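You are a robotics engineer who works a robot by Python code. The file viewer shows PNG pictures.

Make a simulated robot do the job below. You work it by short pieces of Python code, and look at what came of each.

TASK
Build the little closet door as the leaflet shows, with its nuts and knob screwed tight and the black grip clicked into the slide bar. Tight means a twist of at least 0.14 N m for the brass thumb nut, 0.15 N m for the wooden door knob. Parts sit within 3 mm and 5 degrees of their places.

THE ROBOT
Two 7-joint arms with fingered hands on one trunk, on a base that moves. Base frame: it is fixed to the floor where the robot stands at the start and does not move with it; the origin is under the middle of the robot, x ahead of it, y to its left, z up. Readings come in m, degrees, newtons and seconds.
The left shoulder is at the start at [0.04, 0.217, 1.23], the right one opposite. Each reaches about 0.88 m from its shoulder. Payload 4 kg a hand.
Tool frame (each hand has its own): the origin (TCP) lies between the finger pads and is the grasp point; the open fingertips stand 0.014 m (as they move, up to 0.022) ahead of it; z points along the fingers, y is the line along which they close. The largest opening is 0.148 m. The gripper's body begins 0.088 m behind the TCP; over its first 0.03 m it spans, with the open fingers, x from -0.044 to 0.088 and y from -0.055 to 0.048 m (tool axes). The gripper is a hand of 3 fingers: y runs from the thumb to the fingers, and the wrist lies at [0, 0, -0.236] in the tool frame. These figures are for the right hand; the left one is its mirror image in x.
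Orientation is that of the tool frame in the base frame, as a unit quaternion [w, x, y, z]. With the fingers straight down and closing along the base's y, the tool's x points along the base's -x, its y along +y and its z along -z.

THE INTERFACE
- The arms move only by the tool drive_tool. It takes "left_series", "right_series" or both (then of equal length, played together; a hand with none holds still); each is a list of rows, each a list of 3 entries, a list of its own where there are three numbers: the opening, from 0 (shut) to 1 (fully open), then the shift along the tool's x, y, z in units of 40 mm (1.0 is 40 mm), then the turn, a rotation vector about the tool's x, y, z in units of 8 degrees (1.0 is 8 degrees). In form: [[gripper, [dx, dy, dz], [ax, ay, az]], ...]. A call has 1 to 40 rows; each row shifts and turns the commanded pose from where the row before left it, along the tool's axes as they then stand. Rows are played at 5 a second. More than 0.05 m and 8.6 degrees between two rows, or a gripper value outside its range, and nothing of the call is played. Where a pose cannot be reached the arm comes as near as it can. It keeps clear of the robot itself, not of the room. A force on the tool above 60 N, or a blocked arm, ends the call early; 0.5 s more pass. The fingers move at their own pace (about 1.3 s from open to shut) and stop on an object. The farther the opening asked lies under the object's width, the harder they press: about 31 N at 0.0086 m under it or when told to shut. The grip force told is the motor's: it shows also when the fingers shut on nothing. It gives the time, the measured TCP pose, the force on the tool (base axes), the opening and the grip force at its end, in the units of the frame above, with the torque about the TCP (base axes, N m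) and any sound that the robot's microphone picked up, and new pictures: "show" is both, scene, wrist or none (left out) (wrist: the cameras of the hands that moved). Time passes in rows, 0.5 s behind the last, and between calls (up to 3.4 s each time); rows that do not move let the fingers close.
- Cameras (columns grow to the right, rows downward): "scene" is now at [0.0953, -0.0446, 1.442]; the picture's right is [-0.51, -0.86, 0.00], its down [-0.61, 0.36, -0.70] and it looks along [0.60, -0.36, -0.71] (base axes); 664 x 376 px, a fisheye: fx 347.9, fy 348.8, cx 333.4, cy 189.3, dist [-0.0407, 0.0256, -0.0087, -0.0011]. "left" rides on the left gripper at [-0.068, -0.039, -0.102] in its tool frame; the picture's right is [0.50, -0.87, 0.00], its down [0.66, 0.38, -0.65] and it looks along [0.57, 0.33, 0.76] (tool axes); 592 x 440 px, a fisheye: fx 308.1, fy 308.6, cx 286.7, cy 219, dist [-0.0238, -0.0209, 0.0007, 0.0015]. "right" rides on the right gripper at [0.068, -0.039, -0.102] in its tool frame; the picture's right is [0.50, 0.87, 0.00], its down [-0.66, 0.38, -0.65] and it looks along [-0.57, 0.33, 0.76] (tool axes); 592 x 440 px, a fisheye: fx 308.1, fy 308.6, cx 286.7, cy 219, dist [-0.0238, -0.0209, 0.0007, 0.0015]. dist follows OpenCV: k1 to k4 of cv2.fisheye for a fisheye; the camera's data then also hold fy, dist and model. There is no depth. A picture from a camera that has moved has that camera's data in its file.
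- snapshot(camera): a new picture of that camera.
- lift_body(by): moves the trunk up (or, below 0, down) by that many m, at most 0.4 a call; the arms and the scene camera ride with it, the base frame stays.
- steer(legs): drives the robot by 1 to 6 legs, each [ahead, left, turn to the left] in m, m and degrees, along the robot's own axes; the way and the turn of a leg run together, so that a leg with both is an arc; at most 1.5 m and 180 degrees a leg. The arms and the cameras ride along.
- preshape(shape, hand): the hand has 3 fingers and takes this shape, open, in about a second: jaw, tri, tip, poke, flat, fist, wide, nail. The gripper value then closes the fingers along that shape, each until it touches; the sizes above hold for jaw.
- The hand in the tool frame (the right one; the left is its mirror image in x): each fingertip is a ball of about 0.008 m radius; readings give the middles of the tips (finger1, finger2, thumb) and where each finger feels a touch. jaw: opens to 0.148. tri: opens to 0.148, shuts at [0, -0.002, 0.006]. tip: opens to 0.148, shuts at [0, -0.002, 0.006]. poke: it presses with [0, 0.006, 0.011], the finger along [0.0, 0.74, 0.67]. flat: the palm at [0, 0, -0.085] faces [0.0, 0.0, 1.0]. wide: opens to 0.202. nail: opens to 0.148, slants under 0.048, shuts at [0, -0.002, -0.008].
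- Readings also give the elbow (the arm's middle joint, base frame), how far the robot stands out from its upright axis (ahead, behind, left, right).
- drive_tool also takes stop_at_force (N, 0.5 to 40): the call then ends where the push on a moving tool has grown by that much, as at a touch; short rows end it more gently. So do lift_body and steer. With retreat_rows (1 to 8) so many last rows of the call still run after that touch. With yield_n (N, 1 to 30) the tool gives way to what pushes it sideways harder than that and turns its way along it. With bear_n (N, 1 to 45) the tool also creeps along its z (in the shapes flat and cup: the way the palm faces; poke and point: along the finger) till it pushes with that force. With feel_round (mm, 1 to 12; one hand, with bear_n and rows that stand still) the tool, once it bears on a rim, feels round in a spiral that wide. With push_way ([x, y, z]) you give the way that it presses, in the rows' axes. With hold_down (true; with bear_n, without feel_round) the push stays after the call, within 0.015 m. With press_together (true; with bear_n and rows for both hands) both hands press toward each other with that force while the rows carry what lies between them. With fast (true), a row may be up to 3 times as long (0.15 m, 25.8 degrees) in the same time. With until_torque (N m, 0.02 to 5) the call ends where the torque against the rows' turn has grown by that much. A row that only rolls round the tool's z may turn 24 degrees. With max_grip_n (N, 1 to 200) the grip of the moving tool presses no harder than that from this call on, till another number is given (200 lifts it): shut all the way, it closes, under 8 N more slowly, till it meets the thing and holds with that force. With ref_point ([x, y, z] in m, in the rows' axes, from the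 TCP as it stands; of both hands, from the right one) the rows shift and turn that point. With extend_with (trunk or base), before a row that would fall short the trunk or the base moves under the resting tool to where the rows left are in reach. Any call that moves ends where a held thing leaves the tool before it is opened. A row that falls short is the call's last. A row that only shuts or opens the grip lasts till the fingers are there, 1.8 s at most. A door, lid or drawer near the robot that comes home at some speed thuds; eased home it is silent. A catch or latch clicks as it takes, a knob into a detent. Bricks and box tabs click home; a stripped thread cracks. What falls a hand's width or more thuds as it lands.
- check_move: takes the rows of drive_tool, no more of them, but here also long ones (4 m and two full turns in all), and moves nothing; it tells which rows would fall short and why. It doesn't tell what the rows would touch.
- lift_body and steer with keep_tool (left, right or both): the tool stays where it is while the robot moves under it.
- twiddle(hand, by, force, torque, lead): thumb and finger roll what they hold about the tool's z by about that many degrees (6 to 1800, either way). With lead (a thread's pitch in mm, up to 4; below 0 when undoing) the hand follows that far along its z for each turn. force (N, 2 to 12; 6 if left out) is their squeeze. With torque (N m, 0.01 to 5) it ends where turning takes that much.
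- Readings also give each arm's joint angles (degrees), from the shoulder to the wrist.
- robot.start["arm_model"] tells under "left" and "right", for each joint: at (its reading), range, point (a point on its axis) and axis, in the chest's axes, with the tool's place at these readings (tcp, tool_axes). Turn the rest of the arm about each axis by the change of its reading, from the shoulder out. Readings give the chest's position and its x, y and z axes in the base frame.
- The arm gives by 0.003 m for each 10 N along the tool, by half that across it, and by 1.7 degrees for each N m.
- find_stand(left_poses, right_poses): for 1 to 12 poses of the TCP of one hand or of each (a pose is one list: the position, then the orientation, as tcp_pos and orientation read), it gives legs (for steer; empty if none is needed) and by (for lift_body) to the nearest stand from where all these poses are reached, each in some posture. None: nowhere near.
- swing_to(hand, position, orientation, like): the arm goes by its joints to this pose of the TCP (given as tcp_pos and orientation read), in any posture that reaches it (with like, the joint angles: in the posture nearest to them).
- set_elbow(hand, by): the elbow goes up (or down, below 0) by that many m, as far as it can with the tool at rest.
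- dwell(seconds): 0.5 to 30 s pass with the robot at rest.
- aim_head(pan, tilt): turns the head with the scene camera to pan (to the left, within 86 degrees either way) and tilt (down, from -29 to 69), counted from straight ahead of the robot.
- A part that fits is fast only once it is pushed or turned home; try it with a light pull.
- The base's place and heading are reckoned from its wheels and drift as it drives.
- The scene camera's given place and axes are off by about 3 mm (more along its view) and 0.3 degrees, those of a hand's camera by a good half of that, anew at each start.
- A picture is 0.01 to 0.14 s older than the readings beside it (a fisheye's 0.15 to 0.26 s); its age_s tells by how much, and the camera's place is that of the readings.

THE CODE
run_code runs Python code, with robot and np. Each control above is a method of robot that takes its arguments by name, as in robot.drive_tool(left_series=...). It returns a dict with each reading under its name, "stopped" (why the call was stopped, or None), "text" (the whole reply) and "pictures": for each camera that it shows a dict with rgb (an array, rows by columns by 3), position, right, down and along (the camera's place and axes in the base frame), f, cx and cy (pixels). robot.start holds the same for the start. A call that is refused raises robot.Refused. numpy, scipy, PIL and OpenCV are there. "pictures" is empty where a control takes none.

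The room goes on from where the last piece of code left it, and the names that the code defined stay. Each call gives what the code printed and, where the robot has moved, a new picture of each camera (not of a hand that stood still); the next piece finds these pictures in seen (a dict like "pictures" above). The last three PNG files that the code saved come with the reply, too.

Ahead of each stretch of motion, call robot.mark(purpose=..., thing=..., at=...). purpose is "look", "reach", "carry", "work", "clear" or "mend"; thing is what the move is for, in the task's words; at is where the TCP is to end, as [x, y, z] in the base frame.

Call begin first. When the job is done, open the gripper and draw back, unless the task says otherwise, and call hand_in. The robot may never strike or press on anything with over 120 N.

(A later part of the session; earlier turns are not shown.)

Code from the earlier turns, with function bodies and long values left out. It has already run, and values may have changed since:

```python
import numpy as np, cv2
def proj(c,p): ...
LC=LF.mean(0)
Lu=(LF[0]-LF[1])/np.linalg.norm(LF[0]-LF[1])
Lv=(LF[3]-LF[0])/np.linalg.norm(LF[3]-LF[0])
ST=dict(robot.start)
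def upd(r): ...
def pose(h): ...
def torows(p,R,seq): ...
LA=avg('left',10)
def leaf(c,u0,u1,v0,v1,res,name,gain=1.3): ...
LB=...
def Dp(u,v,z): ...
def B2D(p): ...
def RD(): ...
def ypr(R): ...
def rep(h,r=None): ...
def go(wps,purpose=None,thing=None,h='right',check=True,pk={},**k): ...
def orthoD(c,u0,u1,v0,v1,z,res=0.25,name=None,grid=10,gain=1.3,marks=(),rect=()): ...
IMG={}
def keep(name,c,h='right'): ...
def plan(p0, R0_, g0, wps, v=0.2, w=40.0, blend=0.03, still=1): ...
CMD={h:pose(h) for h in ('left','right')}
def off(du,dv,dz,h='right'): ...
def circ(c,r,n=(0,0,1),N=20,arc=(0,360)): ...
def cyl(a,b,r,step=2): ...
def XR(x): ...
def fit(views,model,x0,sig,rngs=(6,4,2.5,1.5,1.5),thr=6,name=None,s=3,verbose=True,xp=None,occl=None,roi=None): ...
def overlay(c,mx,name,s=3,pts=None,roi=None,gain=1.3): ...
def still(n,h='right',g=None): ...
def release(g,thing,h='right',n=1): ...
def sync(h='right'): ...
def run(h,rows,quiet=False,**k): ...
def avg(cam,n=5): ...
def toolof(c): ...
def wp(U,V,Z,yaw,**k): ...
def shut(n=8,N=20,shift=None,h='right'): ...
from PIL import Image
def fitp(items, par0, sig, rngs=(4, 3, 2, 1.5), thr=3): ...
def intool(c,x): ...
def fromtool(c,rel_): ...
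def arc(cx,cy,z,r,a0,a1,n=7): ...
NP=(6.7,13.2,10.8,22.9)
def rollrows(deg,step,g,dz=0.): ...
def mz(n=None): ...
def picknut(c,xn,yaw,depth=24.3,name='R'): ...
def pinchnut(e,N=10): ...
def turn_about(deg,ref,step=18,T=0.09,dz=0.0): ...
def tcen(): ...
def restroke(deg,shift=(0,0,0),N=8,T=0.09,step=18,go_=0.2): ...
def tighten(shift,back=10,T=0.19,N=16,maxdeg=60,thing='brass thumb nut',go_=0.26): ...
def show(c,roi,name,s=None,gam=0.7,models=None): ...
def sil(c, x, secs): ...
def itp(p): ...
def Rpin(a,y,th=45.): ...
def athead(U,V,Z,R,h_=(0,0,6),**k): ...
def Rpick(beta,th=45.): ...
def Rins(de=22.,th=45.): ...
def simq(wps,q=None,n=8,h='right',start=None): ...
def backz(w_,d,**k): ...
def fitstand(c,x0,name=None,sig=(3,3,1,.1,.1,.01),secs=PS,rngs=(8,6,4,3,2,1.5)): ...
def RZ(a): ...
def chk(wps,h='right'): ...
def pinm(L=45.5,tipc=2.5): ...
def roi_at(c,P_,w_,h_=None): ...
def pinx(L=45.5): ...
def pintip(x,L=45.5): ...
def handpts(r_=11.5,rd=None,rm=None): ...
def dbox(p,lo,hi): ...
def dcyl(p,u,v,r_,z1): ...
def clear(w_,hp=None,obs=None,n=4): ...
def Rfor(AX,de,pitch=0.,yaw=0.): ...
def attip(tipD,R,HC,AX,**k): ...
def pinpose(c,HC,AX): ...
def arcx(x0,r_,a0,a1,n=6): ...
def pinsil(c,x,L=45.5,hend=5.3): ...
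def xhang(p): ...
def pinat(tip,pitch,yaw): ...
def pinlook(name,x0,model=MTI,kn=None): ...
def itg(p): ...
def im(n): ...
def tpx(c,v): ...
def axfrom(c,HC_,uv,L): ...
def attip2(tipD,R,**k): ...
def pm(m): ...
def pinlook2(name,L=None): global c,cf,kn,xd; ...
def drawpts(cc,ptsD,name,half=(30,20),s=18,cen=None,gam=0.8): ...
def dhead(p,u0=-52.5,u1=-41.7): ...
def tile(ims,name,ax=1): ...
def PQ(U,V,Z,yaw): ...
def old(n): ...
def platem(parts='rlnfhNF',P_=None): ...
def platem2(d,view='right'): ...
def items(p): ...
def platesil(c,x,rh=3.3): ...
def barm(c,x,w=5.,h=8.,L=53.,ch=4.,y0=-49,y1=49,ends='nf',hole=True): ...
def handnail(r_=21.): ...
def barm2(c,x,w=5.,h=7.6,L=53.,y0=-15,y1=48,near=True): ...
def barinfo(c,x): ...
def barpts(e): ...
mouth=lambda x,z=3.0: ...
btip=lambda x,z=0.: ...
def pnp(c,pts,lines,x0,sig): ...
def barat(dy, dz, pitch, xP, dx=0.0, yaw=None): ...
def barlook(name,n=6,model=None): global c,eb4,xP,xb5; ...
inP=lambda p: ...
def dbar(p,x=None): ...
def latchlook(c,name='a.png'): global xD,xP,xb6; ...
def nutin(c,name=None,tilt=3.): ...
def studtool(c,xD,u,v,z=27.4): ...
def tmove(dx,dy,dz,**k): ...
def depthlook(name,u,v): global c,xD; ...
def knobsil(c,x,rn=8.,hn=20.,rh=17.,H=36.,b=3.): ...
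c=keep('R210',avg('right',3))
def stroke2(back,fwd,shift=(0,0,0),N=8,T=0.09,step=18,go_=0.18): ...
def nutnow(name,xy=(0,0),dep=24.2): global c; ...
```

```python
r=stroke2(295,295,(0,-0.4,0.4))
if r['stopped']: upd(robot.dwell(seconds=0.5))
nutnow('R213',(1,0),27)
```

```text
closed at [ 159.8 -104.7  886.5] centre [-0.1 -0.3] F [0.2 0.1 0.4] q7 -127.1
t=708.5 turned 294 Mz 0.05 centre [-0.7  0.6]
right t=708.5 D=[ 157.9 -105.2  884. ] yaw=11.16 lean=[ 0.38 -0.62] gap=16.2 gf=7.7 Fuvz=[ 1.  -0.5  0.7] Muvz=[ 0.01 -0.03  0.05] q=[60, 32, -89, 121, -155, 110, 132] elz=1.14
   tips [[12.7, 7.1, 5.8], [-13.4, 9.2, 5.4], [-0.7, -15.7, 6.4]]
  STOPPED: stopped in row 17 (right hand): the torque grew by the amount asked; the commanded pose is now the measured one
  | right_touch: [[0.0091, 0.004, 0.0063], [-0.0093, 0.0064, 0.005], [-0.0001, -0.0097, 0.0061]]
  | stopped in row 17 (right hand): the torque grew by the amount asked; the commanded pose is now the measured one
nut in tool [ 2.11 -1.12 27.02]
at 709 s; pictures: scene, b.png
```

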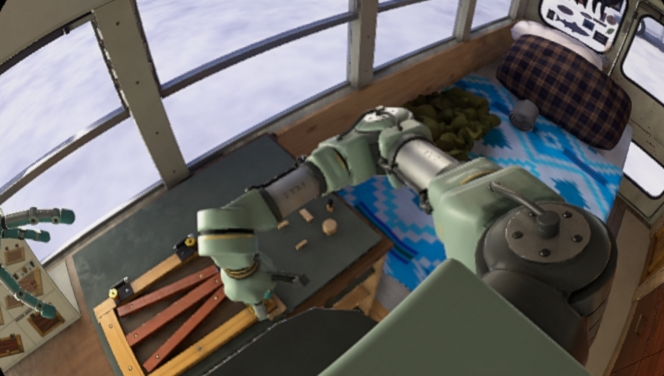

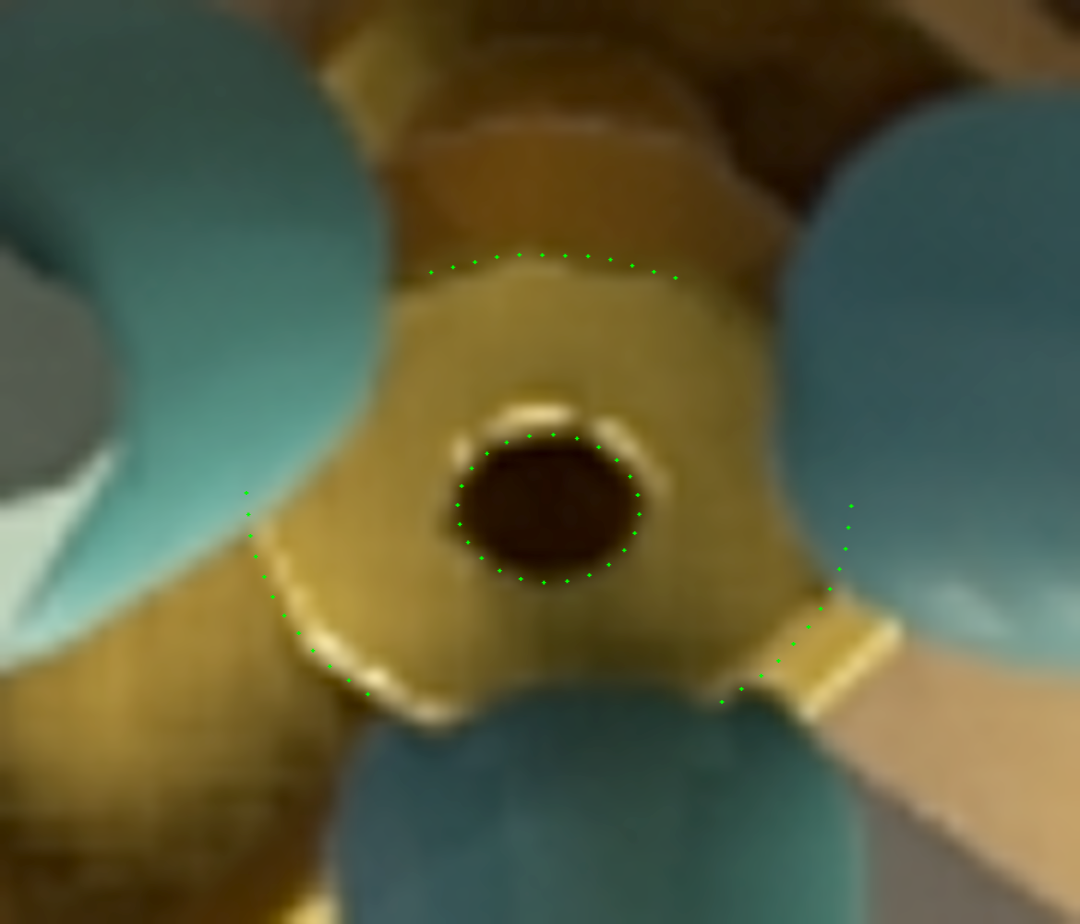

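```python
def tighten2(back,shift,T=0.21,N=17,maxdeg=40,go_=0.19,thing='brass thumb nut'):
    robot.mark(purpose='work',thing=thing,at=[float(x) for x in CMD['right'][0]])
    rows=[[go_,[0,0,0],[0,0,0]],[go_,[shift[0]/40,shift[1]/40,0],[0,0,0]]]+(rollrows(-back,15,go_) if back else [])+[[go_,[0,0,shift[2]/80],[0,0,0]]]*2+still(2,g=0.0)
    r=run('right',rows,max_grip_n=N); print(tcen())
    if r['stopped']: return r
    y0=ypr(pose('right')[1])[0]
    r=run('right',rollrows(maxdeg,4,0.0),until_torque=T); print('turned',(y0-ypr(pose('right')[1])[0])%360,'Mz',mz())
    return r
sync()
r=tighten2(31,(0.1,-0.5,3.8),T=0.215,maxdeg=40)
```

```text
right t=713.5 D=[ 160.  -105.5  881.5] yaw=42.25 lean=[ 0.37 -0.45] gap=17.1 gf=13.2 Fuvz=[-0.5  0.2  0.4] Muvz=[-0.01 -0.01 -0.04] q=[65, 32, -96, 121, -150, 103, 107] elz=1.15
   tips [[13.5, 7.4, 5.8], [-15.2, 8.1, 5.0], [-0.7, -15.7, 6.4]]
  | right_mean force: [0.81, -0.56, -0.02]
  | right_touch: [[0.0092, 0.0037, 0.0049], [-0.0103, 0.0061, 0.005], [0.0012, -0.0111, 0.0058]]
[-1.1838 -0.2493]
right t=716.5 D=[ 159.4 -105.9  881.2] yaw=2.20 lean=[ 0.42 -0.52] gap=17.1 gf=16.3 Fuvz=[ 1.5 -2.3 -0.2] Muvz=[0.  0.  0.2] q=[58, 32, -87, 121, -157, 113, 139] elz=1.12
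   tips [[12.6, 4.4, 4.6], [-14.8, 8.8, 5.0], [0.9, -14.6, 4.8]]
  | right_touch: [[0.0086, 0.0031, 0.005], [-0.0097, 0.0056, 0.0051], [-0.0017, -0.0103, 0.005]]
turned 40.05 Mz 0.2
at 717 s; pictures: scene, right
```

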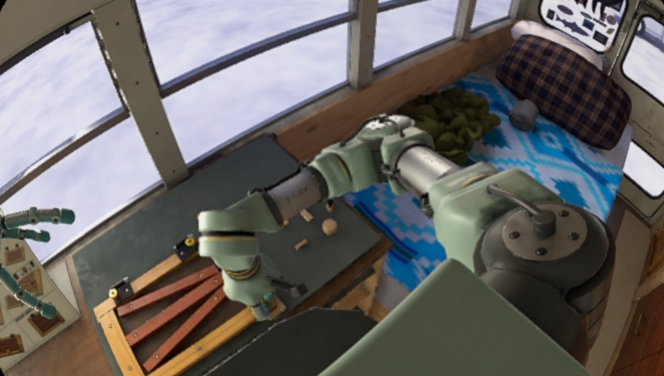

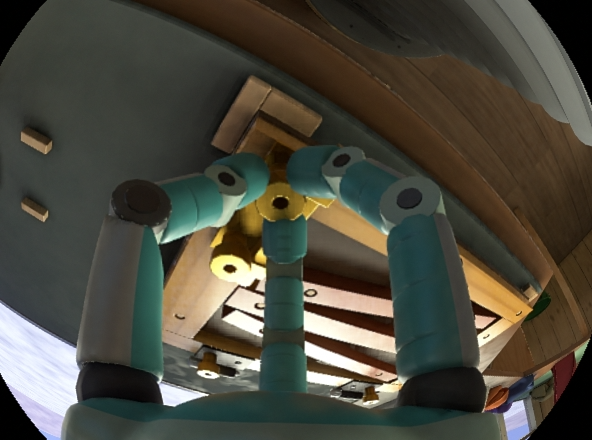

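```python
for i in range(2):
    r=upd(robot.dwell(seconds=0.5)); print(round(mz(),3),(RD().T@np.array(ST['right_ft_force'])).round(1),ST['right_touch'],ST['right_grasp_force'])
c=keep('R214',avg('right',3)); show(c,(215,110,365,290),'a.png',gam=0.7)
cL=keep('L214',avg('left',3)); orthoD(cL,100,230,-160,-10,868,res=0.15,name='b.png');
```

```text
0.2 [ 1.3 -4.5  0.5] [[0.008, 0.0036, 0.0051], [-0.012, 0.0038, 0.0057], [-0.0009, -0.0101, 0.0054]] 17.0
0.22 [-0.1 -4.5  0.6] [[0.0084, 0.0041, 0.0043], [-0.0118, 0.0042, 0.0065], [-0.0012, -0.0098, 0.0055]] 16.9
a.png origin 215 110 scale 6.666666666666667
at 718 s; pictures: scene, a.png, b.png
```

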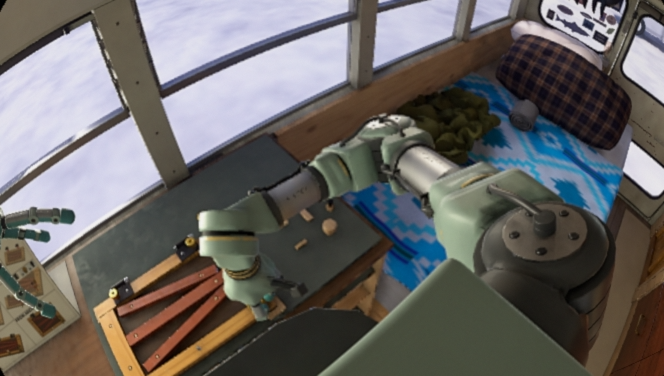

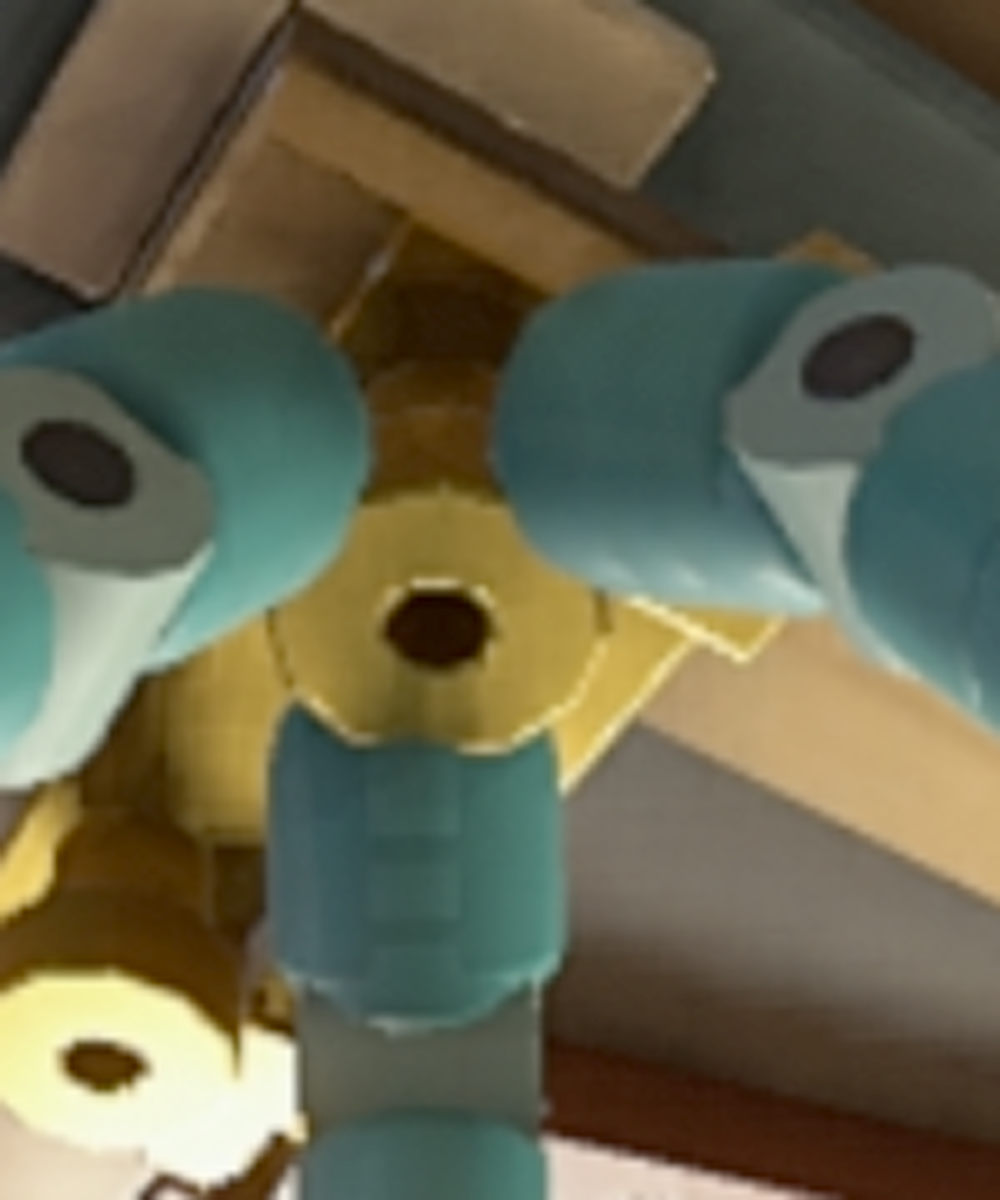

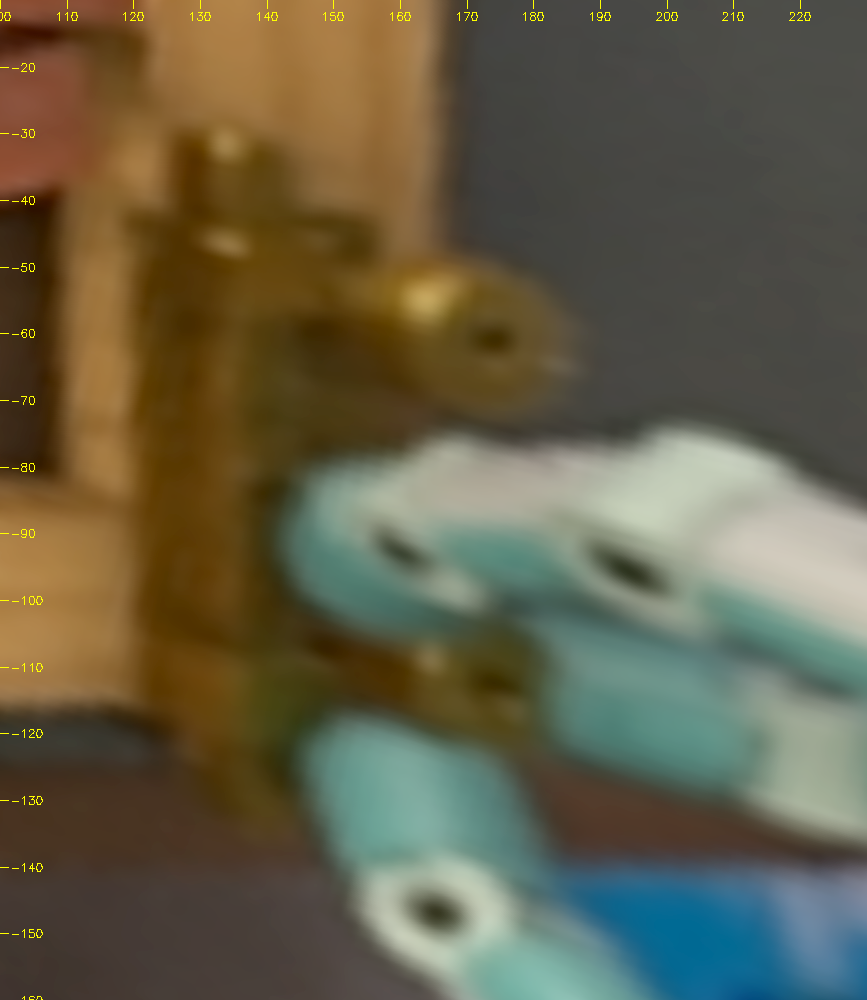

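```python
show(im('R202'),(305,190,365,275),'a.png',s=14,gam=0.5)
print([k for k in IMG.keys()][-140:])
print(LC,Lu,Lv)
leaf(LA,-0.16,0.16,-0.22,0.22,0.0004,'b.png'); leaf(LB,-0.16,0.16,-0.22,0.22,0.0004,'c.png')
```

```text
a.png origin 305 190 scale 14
['R24', 'R25', 'R26', 'R27', 'R28', 'R29', 'R126', 'R31', 'R32', 'R33', 'R130', 'R35', 'R36', 'R37', 'R38', 'R39', 'R40', 'R41', 'R42', 'R43', 'R44', 'R45', 'R46', 'R47', 'R48', 'R49', 'R50', 'R51', 'R52', 'R53', 'R54', 'R55', 'R56', 'R57', 'R58', 'R59', 'R60', 'R61', 'R62', 'R63', 'R64', 'R65', 'R66', 'R67', 'R68', 'R69', 'R70', 'R71', 'R72', 'R73', 'R74', 'R75', 'R76', 'R77', 'R78', 'R79', 'R80', 'R81', 'R82', 'R83', 'R84', 'R85', 'R86', 'R87', 'R88', 'R89', 'R90', 'R91', 'R92', 'R93', 'R94', 'R95', 'S95', 'L95', 'R96', 'S96', 'R97', 'R98', 'R99', 'R100', 'S100', 'L100', 'R101', 'R102', 'S102', 'L102', 'R103', 'R104', 'R105', 'R106', 'R107', 'R108', 'R109', 'R110', 'L110', 'S110', 'R111', 'R112', 'R113', 'R114', 'R115', 'R116', 'R117', 'R118', 'R119', 'R120', 'R121', 'L121', 'R122', 'R123', 'S123', 'L123', 'R124', 'R125', 'R126b', 'R127', 'R128', 'R129', 'R130n', 'R131n', 'R133n', 'S200', 'L200', 'R200', 'R201', 'R202', 'R203', 'R204', 'R205', 'R206', 'R207', 'R208', 'S209', 'L209', 'R210', 'R211', 'R212', 'R213', 'R214', 'L214']
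[0.9287 0.2668 0.9534] [-0.2558 -0.9667  0.    ] [ 0.4833 -0.1279  0.8661]
at 718 s; pictures: a.png, b.png, c.png
```

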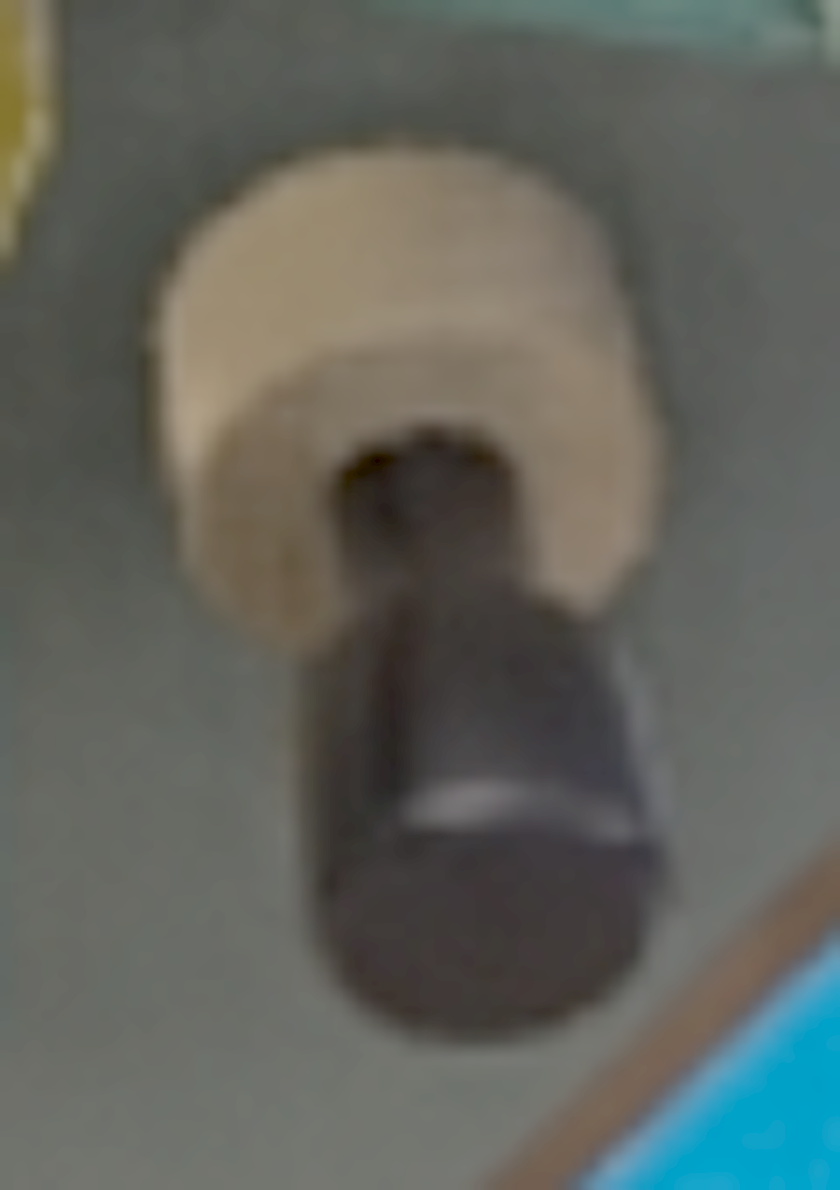

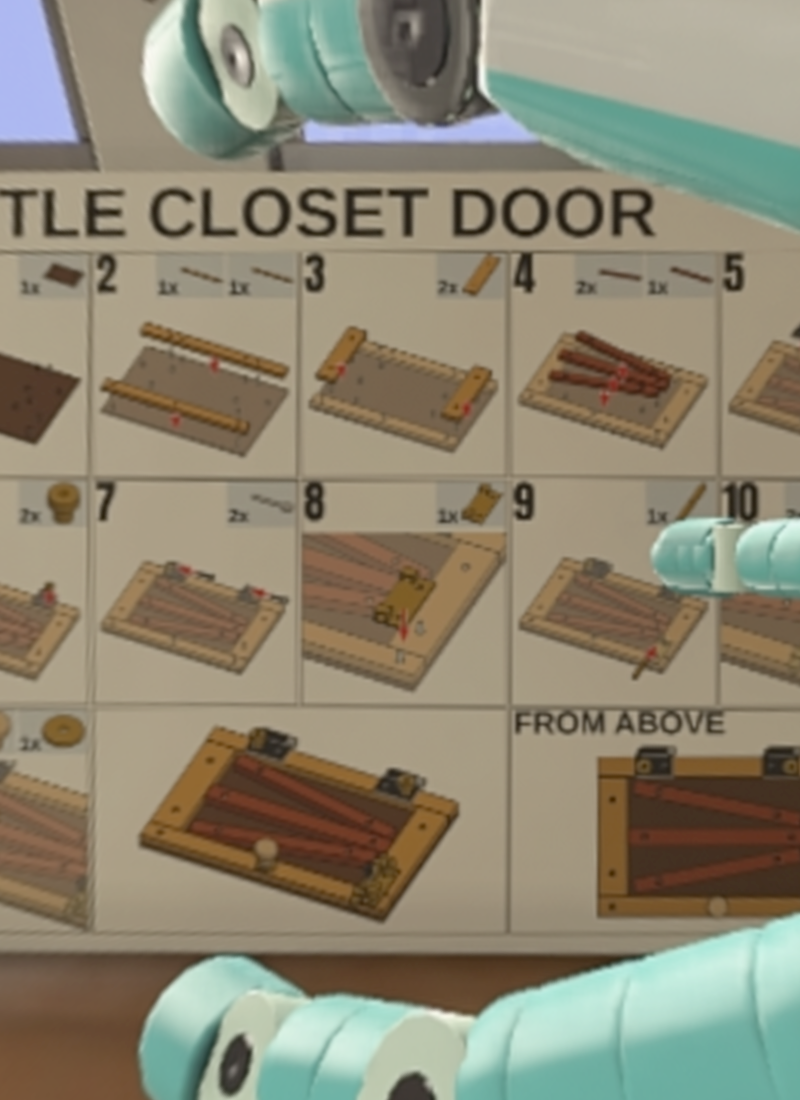

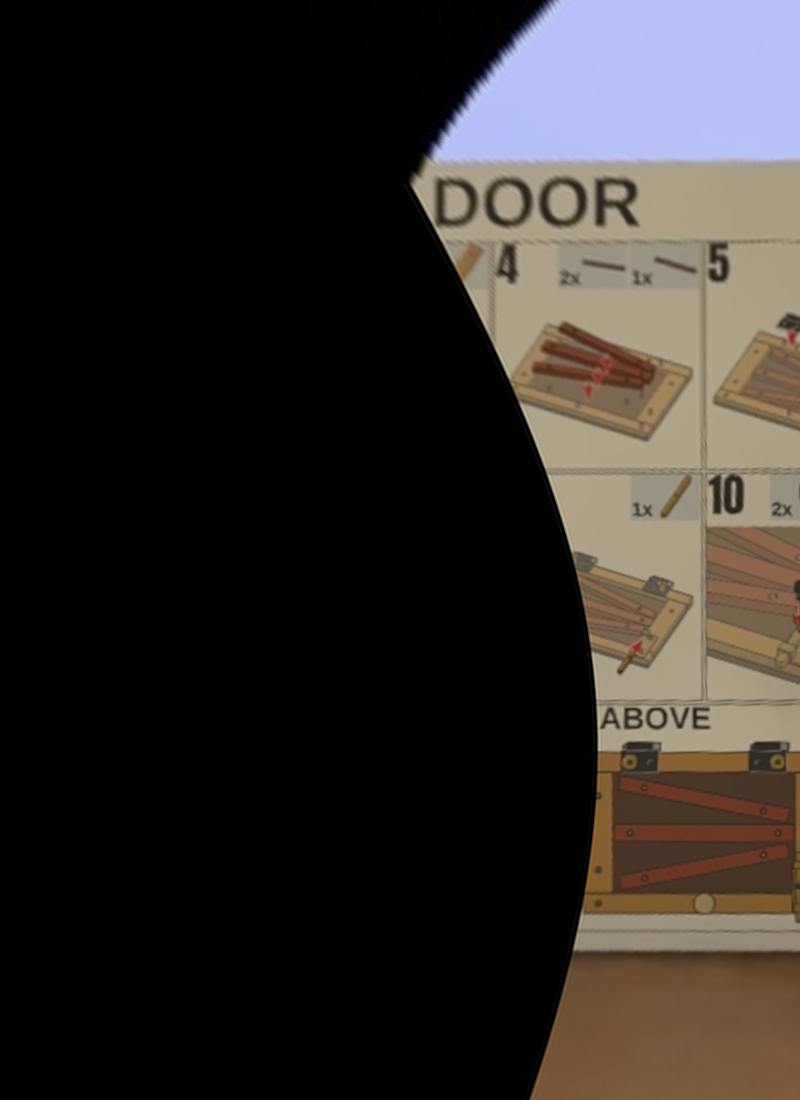

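```python
leaf(LB,0.115,0.225,-0.07,0.04,0.00011,'a.png'); leaf(LA,-0.22,-0.11,-0.16,-0.05,0.00011,'b.png'); leaf(LB,0.07,0.225,-0.16,-0.06,0.00013,'c.png')
```

```text
at 718 s; pictures: a.png, b.png, c.png
```

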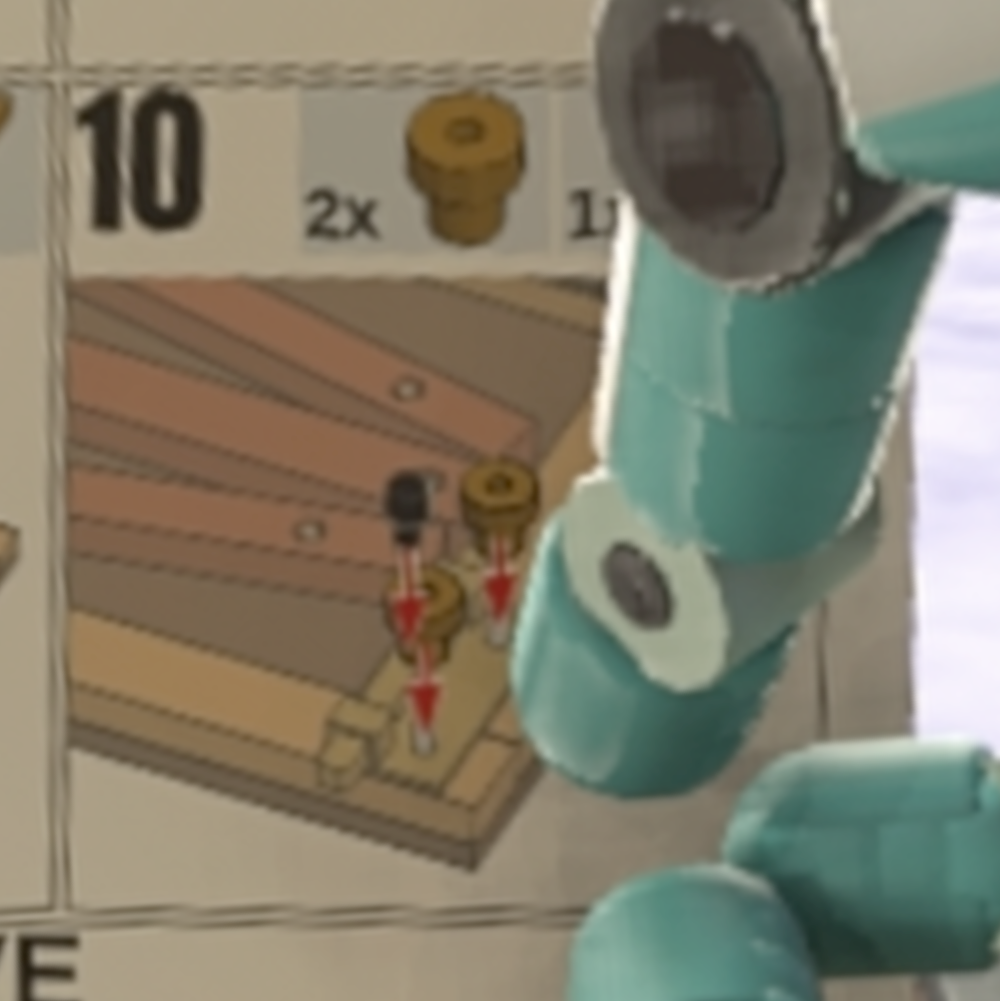

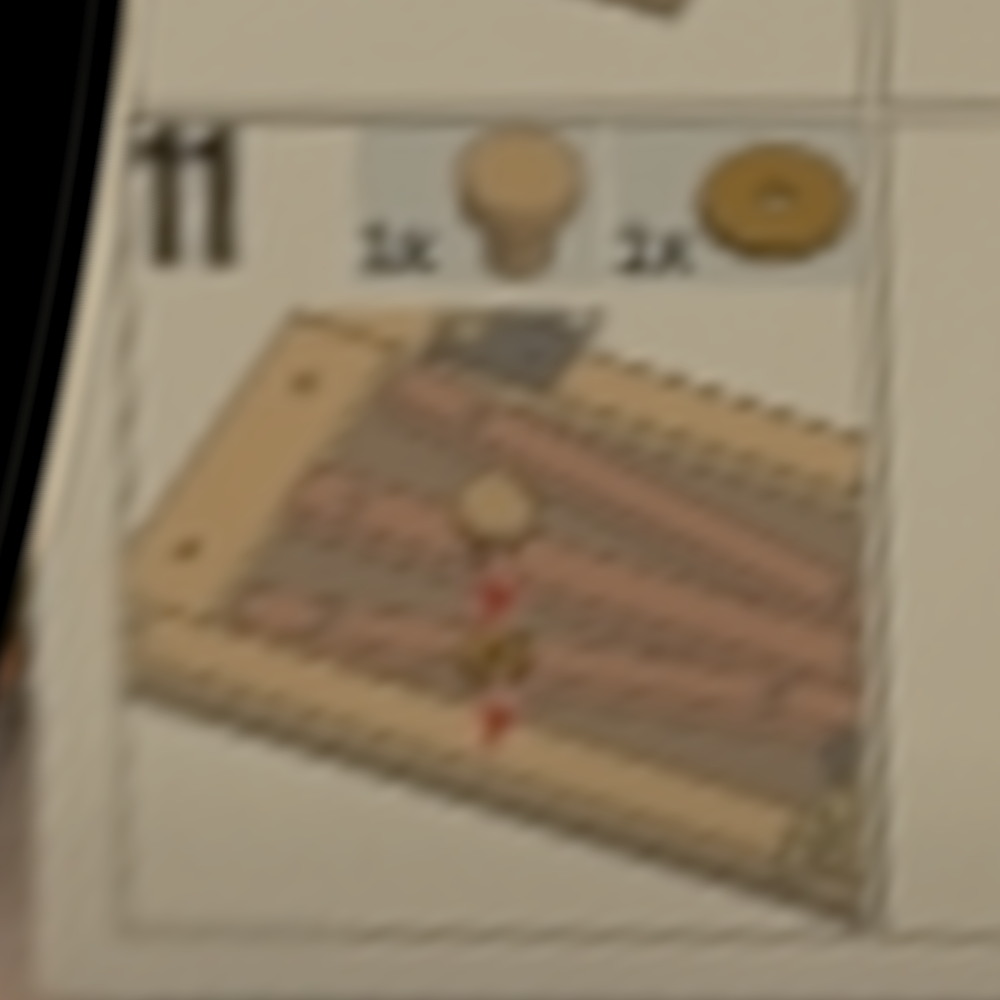

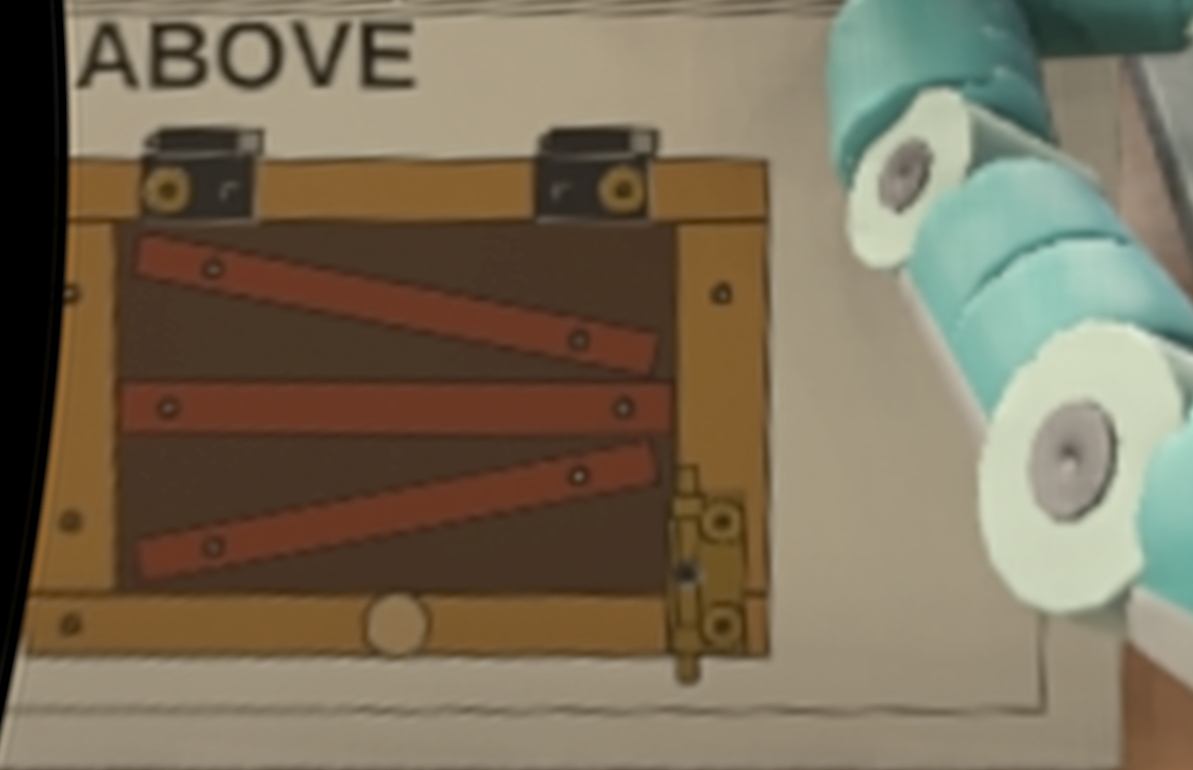

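```python
def azel(c,x,z):
    e=XR(x).T@(B2D(c['position'])-np.array(x[:3],float)); return np.degrees(np.arctan2(e[1],e[0])),np.arctan2(e[2]-z,np.hypot(e[0],e[1]))
def gripsil(c,x,rH=9.,hH=10.,rs=3.5,rh=6.,z1=20.,z2=32.,holder=True,stem=(1.,5.)):
    az,el=azel(c,x,z2); b=0.8
    m=[cyl((0,0,z1+1),(0,0,z2-1),rh,1)]+arc(0,0,z2-b+b*np.cos(el),rh-b+b*np.sin(el),az+105,az+255,6)+arc(0,0,z1+.2,rh-.1,az+45,az+80,2)+arc(0,0,z1+.2,rh-.1,az-80,az-45,2)
    if holder: m+=[cyl((0,0,1),(0,0,hH-1),rH,1)]+arc(0,0,0,rH,az-75,az+75,6)+arc(0,0,hH,rH,az+95,az+125,2)+arc(0,0,hH,rH,az-125,az-95,2)+arc(0,0,hH,rs+.2,az-60,az+60,4)+[cyl((0,0,hH+stem[0]),(0,0,hH+stem[1]),rs,1)]
    return m
cs=[im('R202'),im('R203')]
def items(p):
    x=np.array([p[0],p[1],831.9,0,0,0]); return [(c_,gripsil(c_,x,*p[2:8]),x) for c_ in cs]
best=None
for u0,v0 in[(425,4)]:
    x=fit(cs[0],gripsil(cs[0],[u0,v0,831.9,0,0,0]),[u0,v0,831.9,0,0,0],[3,3,.05,.05,.05,.01],rngs=(6,4,3,2),thr=3)
GP,sd=fitp(items,[x[0],x[1],9,10,3.5,6,20,32],[2,2,1,2,1,1,3,3]); print(GP.round(2),sd.round(2))
it=items(GP); overlay(it[0][0],[it[0][1:]],'a.png',s=12)
```

```text
fit [426.02   3.01 831.88  -0.01   0.    -0.  ] sd [0.07 0.08 0.05 0.05 0.05 0.01] n 120 med 0.35
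[426.02   3.01   9.    10.     3.5    6.    20.    32.  ] [0.09 0.1  0.07 0.26 0.11 0.07 0.   0.31]
at 718 s; pictures: a.png
```

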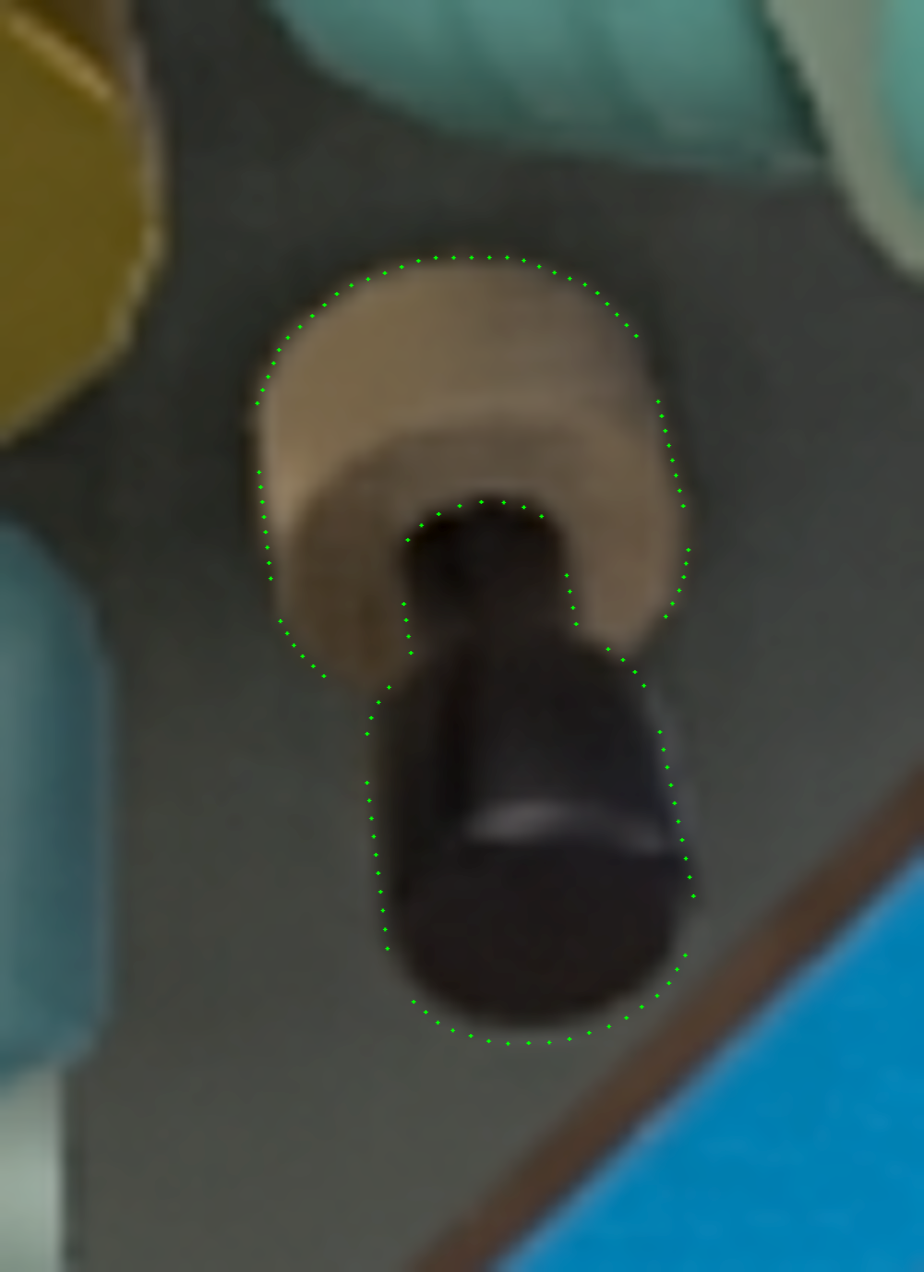

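```python
GP,sd=fitp(items,[426.02,3.01,9.03,10.13,3.52,6.03,20.27,31.4],[2,2,1,2,1,1,3,3]); print(GP.round(2),sd.round(2))
release(0.17,'brass thumb nut'); sync(); rep('right')
w1=dict(p=off(0,0,30),R=CMD['right'][1])
w2=wp(290,-55,935,85,g=0.2); w3=wp(425.6,1.6,905,165); w4=wp(425.6,1.6,864.5,178)
r=go([w1,w2,w3,w4],'reach','black grip',pk=dict(v=0.15,w=40,blend=0.02,still=2))
c=keep('R215',avg('right',4))
x0=[GP[0],GP[1],831.9,0,0,0]
m=gripsil(c,x0,*GP[2:]); xG=fit(c,m,x0,[3,3,1.5,.2,.2,.01],rngs=(8,6,4,3,2,1.5),thr=3); overlay(c,[(m,xG)],'a.png',s=10); print(intool(c,xG)[0].round(2))
```

```text
[426.02   2.9    8.96  10.     3.5    5.87  20.24  31.29] [0.09 0.1  0.07 0.27 0.11 0.07 0.39 0.18]
right t=719.8 D=[ 160.3 -106.8  881.2] yaw=2.55 lean=[ 0.46 -0.74] gap=22.2 gf=0.2 Fuvz=[-0.2  0.9  0.4] Muvz=[-0.01  0.02  0.01] q=[58, 32, -87, 121, -157, 113, 139] elz=1.13
   tips [[14.9, 6.2, 4.5], [-19.2, 7.6, 5.6], [0.6, -17.7, 5.3]]
right t=726.2 D=[425.    1.8 864.3] yaw=177.58 lean=[-0.15  0.33] gap=29.6 gf=0.1 Fuvz=[-0.2 -0.5  0.1] Muvz=[ 0.01 -0.05 -0.02] q=[80, 57, -113, 94, -118, 69, -65] elz=1.25
   tips [[18.8, 11.3, 5.4], [-20.2, 10.5, 6.2], [0.2, -23.7, 5.8]]
  | right_mean force: [0.04, 0.15, -0.03]
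fit [426.49   1.28 832.3   -0.04   0.07   0.  ] sd [0.12 0.25 0.46 0.18 0.16 0.01] n 109 med 0.19
[ 0.21  1.48 30.87]
at 726 s; pictures: scene, right, a.png
```

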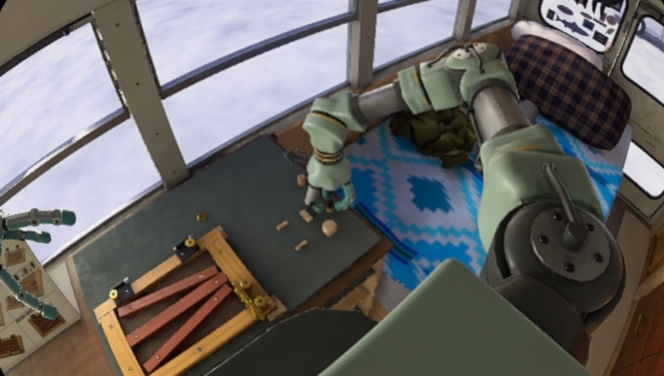

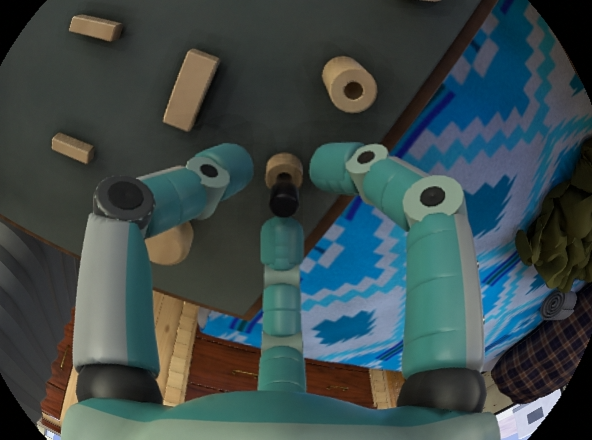

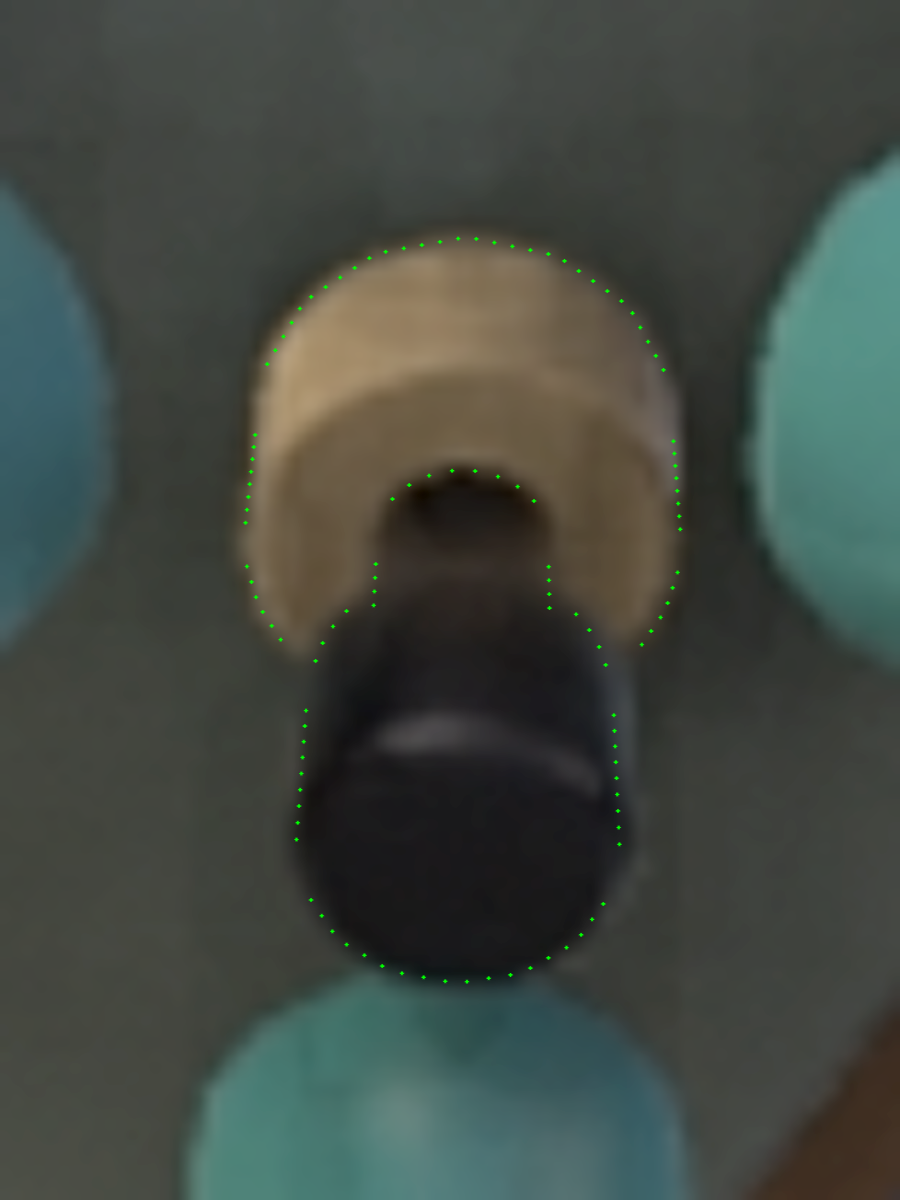

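```python
r=shut(n=7,N=18,shift=(-0.9,1.1,0.2)); print(tcen())
c=keep('R216',avg('right',4)); show(c,(245,135,325,235),'a.png',s=12,gam=0.55)
```

```text
right t=728.7 D=[425.8   1.5 863.4] yaw=177.58 lean=[-0.17  0.56] gap=8.5 gf=12.9 Fuvz=[-0.5  0.1 -0.4] Muvz=[-0.01  0.02  0.  ] q=[80, 57, -113, 94, -118, 69, -65] elz=1.25
   tips [[11.1, 5.6, 6.0], [-11.0, 6.1, 5.9], [0.6, -9.2, 4.9]]
  | right_mean force: [0.26, 0.18, -0.4]
  | right_touch: [[0.0063, 0.0031, 0.0051], [-0.0054, 0.0036, 0.0062], [-0.0004, -0.0057, 0.0051]]
[0.3363 0.69  ]
a.png origin 245 135 scale 12
at 729 s; pictures: scene, right, a.png
```

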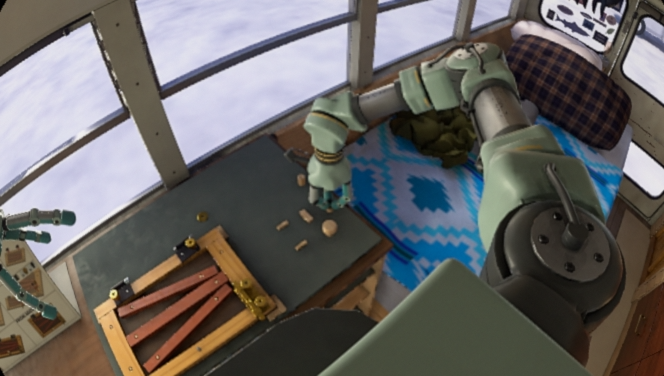

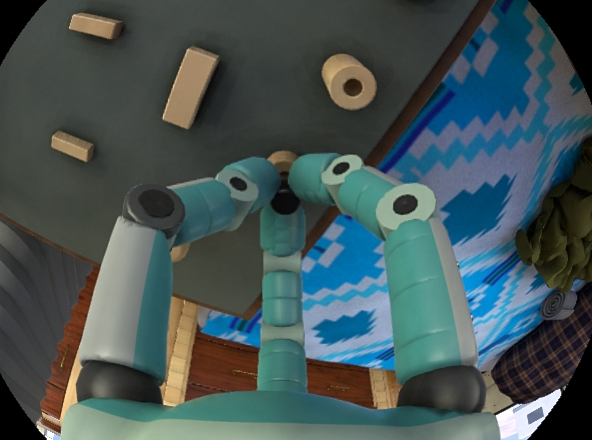

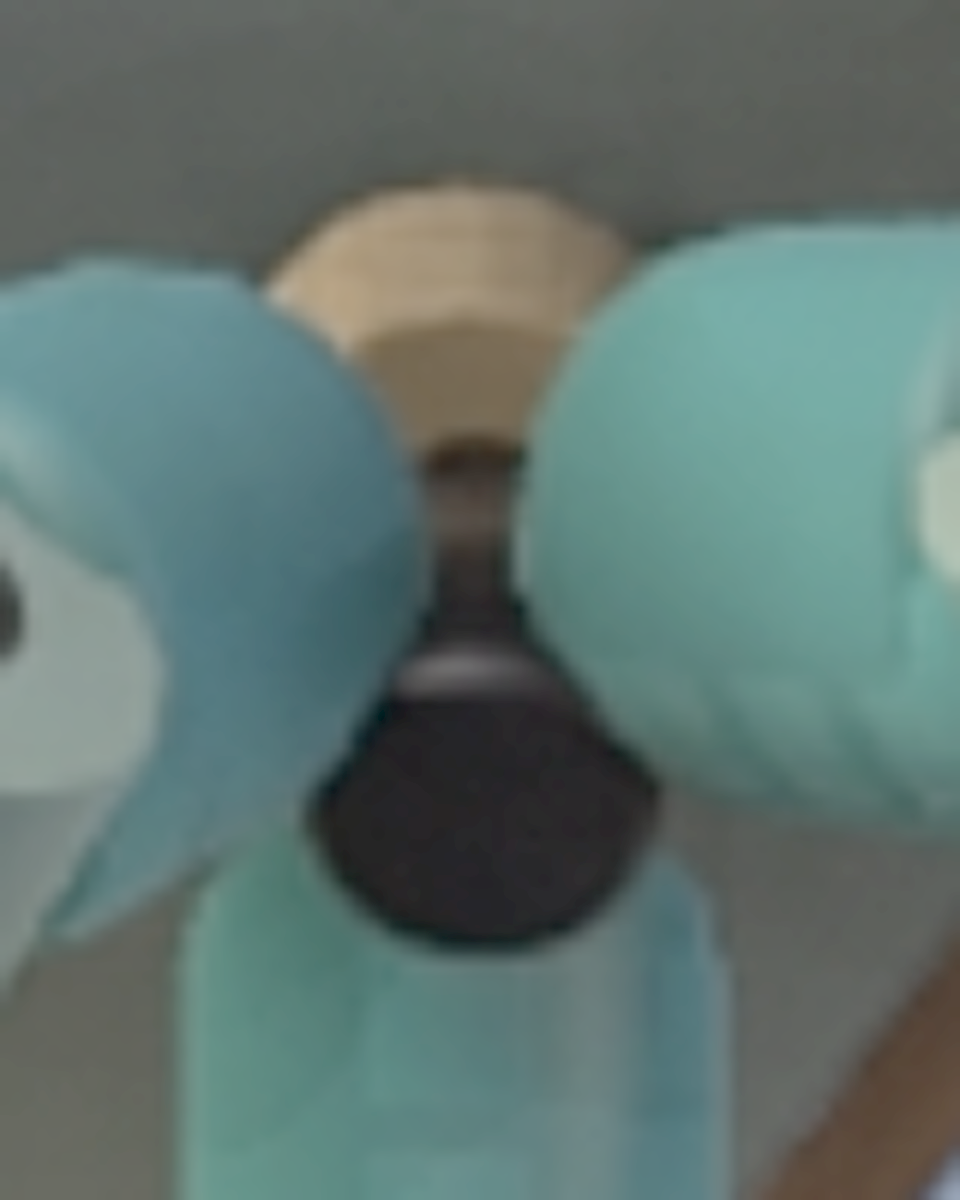

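```python
p0_,R0_=CMD['right']
w1=dict(p=off(0,0,14),R=R0_); w2=dict(p=off(0,0,45),R=R0_); w3=wp(280,-45,925,212); w4=wp(142,-79,915,240)
s1=plan(p0_,R0_,0.0,[w1],v=0.025,still=0); s2=plan(w1['p'],R0_,0.0,[w2,w3,w4],v=0.14,w=35,blend=0.02,still=2)
rows=torows(p0_,R0_,s1+s2); print(len(rows),robot.check_move(right_series=rows[:40])['text'][:80])
robot.mark(purpose='carry',thing='black grip',at=[float(x) for x in w4['p']])
r=run('right',rows)
c=keep('R217',avg('right',4)); show(c,(245,105,325,235),'a.png',s=9,gam=0.55)
Image.fromarray(c['rgb']).resize((1184,880),Image.BICUBIC).save('c.png')
cL=keep('L217',avg('left',6)); u0=proj(cL,Dp(141,-79,895)).astype(int); show(cL,(u0[0]-35,u0[1]-45,u0[0]+35,u0[1]+35),'b.png',s=12,gam=0.6)
```

```text
19 every row is in reach
right fingertips at the last pose, as now bent (base frame
right t=733.5 D=[142.5 -77.5 914.7] yaw=-120.34 lean=[0.02 0.16] gap=7.9 gf=12.8 Fuvz=[-1.1 -0.3  0.5] Muvz=[-0.02 -0.01 -0.02] q=[87, 25, -117, 118, -129, 79, -74] elz=1.27
   tips [[10.3, 6.6, 4.5], [-11.0, 6.1, 5.9], [0.6, -9.2, 4.9]]
  | right_mean force: [0.27, -0.06, -0.08]
  | right_touch: [[0.0048, 0.0043, 0.0062], [-0.0059, 0.0037, 0.0063], [-0.0012, -0.0053, 0.0063]]
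a.png origin 245 105 scale 9
b.png origin 208 46 scale 12
at 733 s; pictures: scene, right, a.png, c.png, b.png
```

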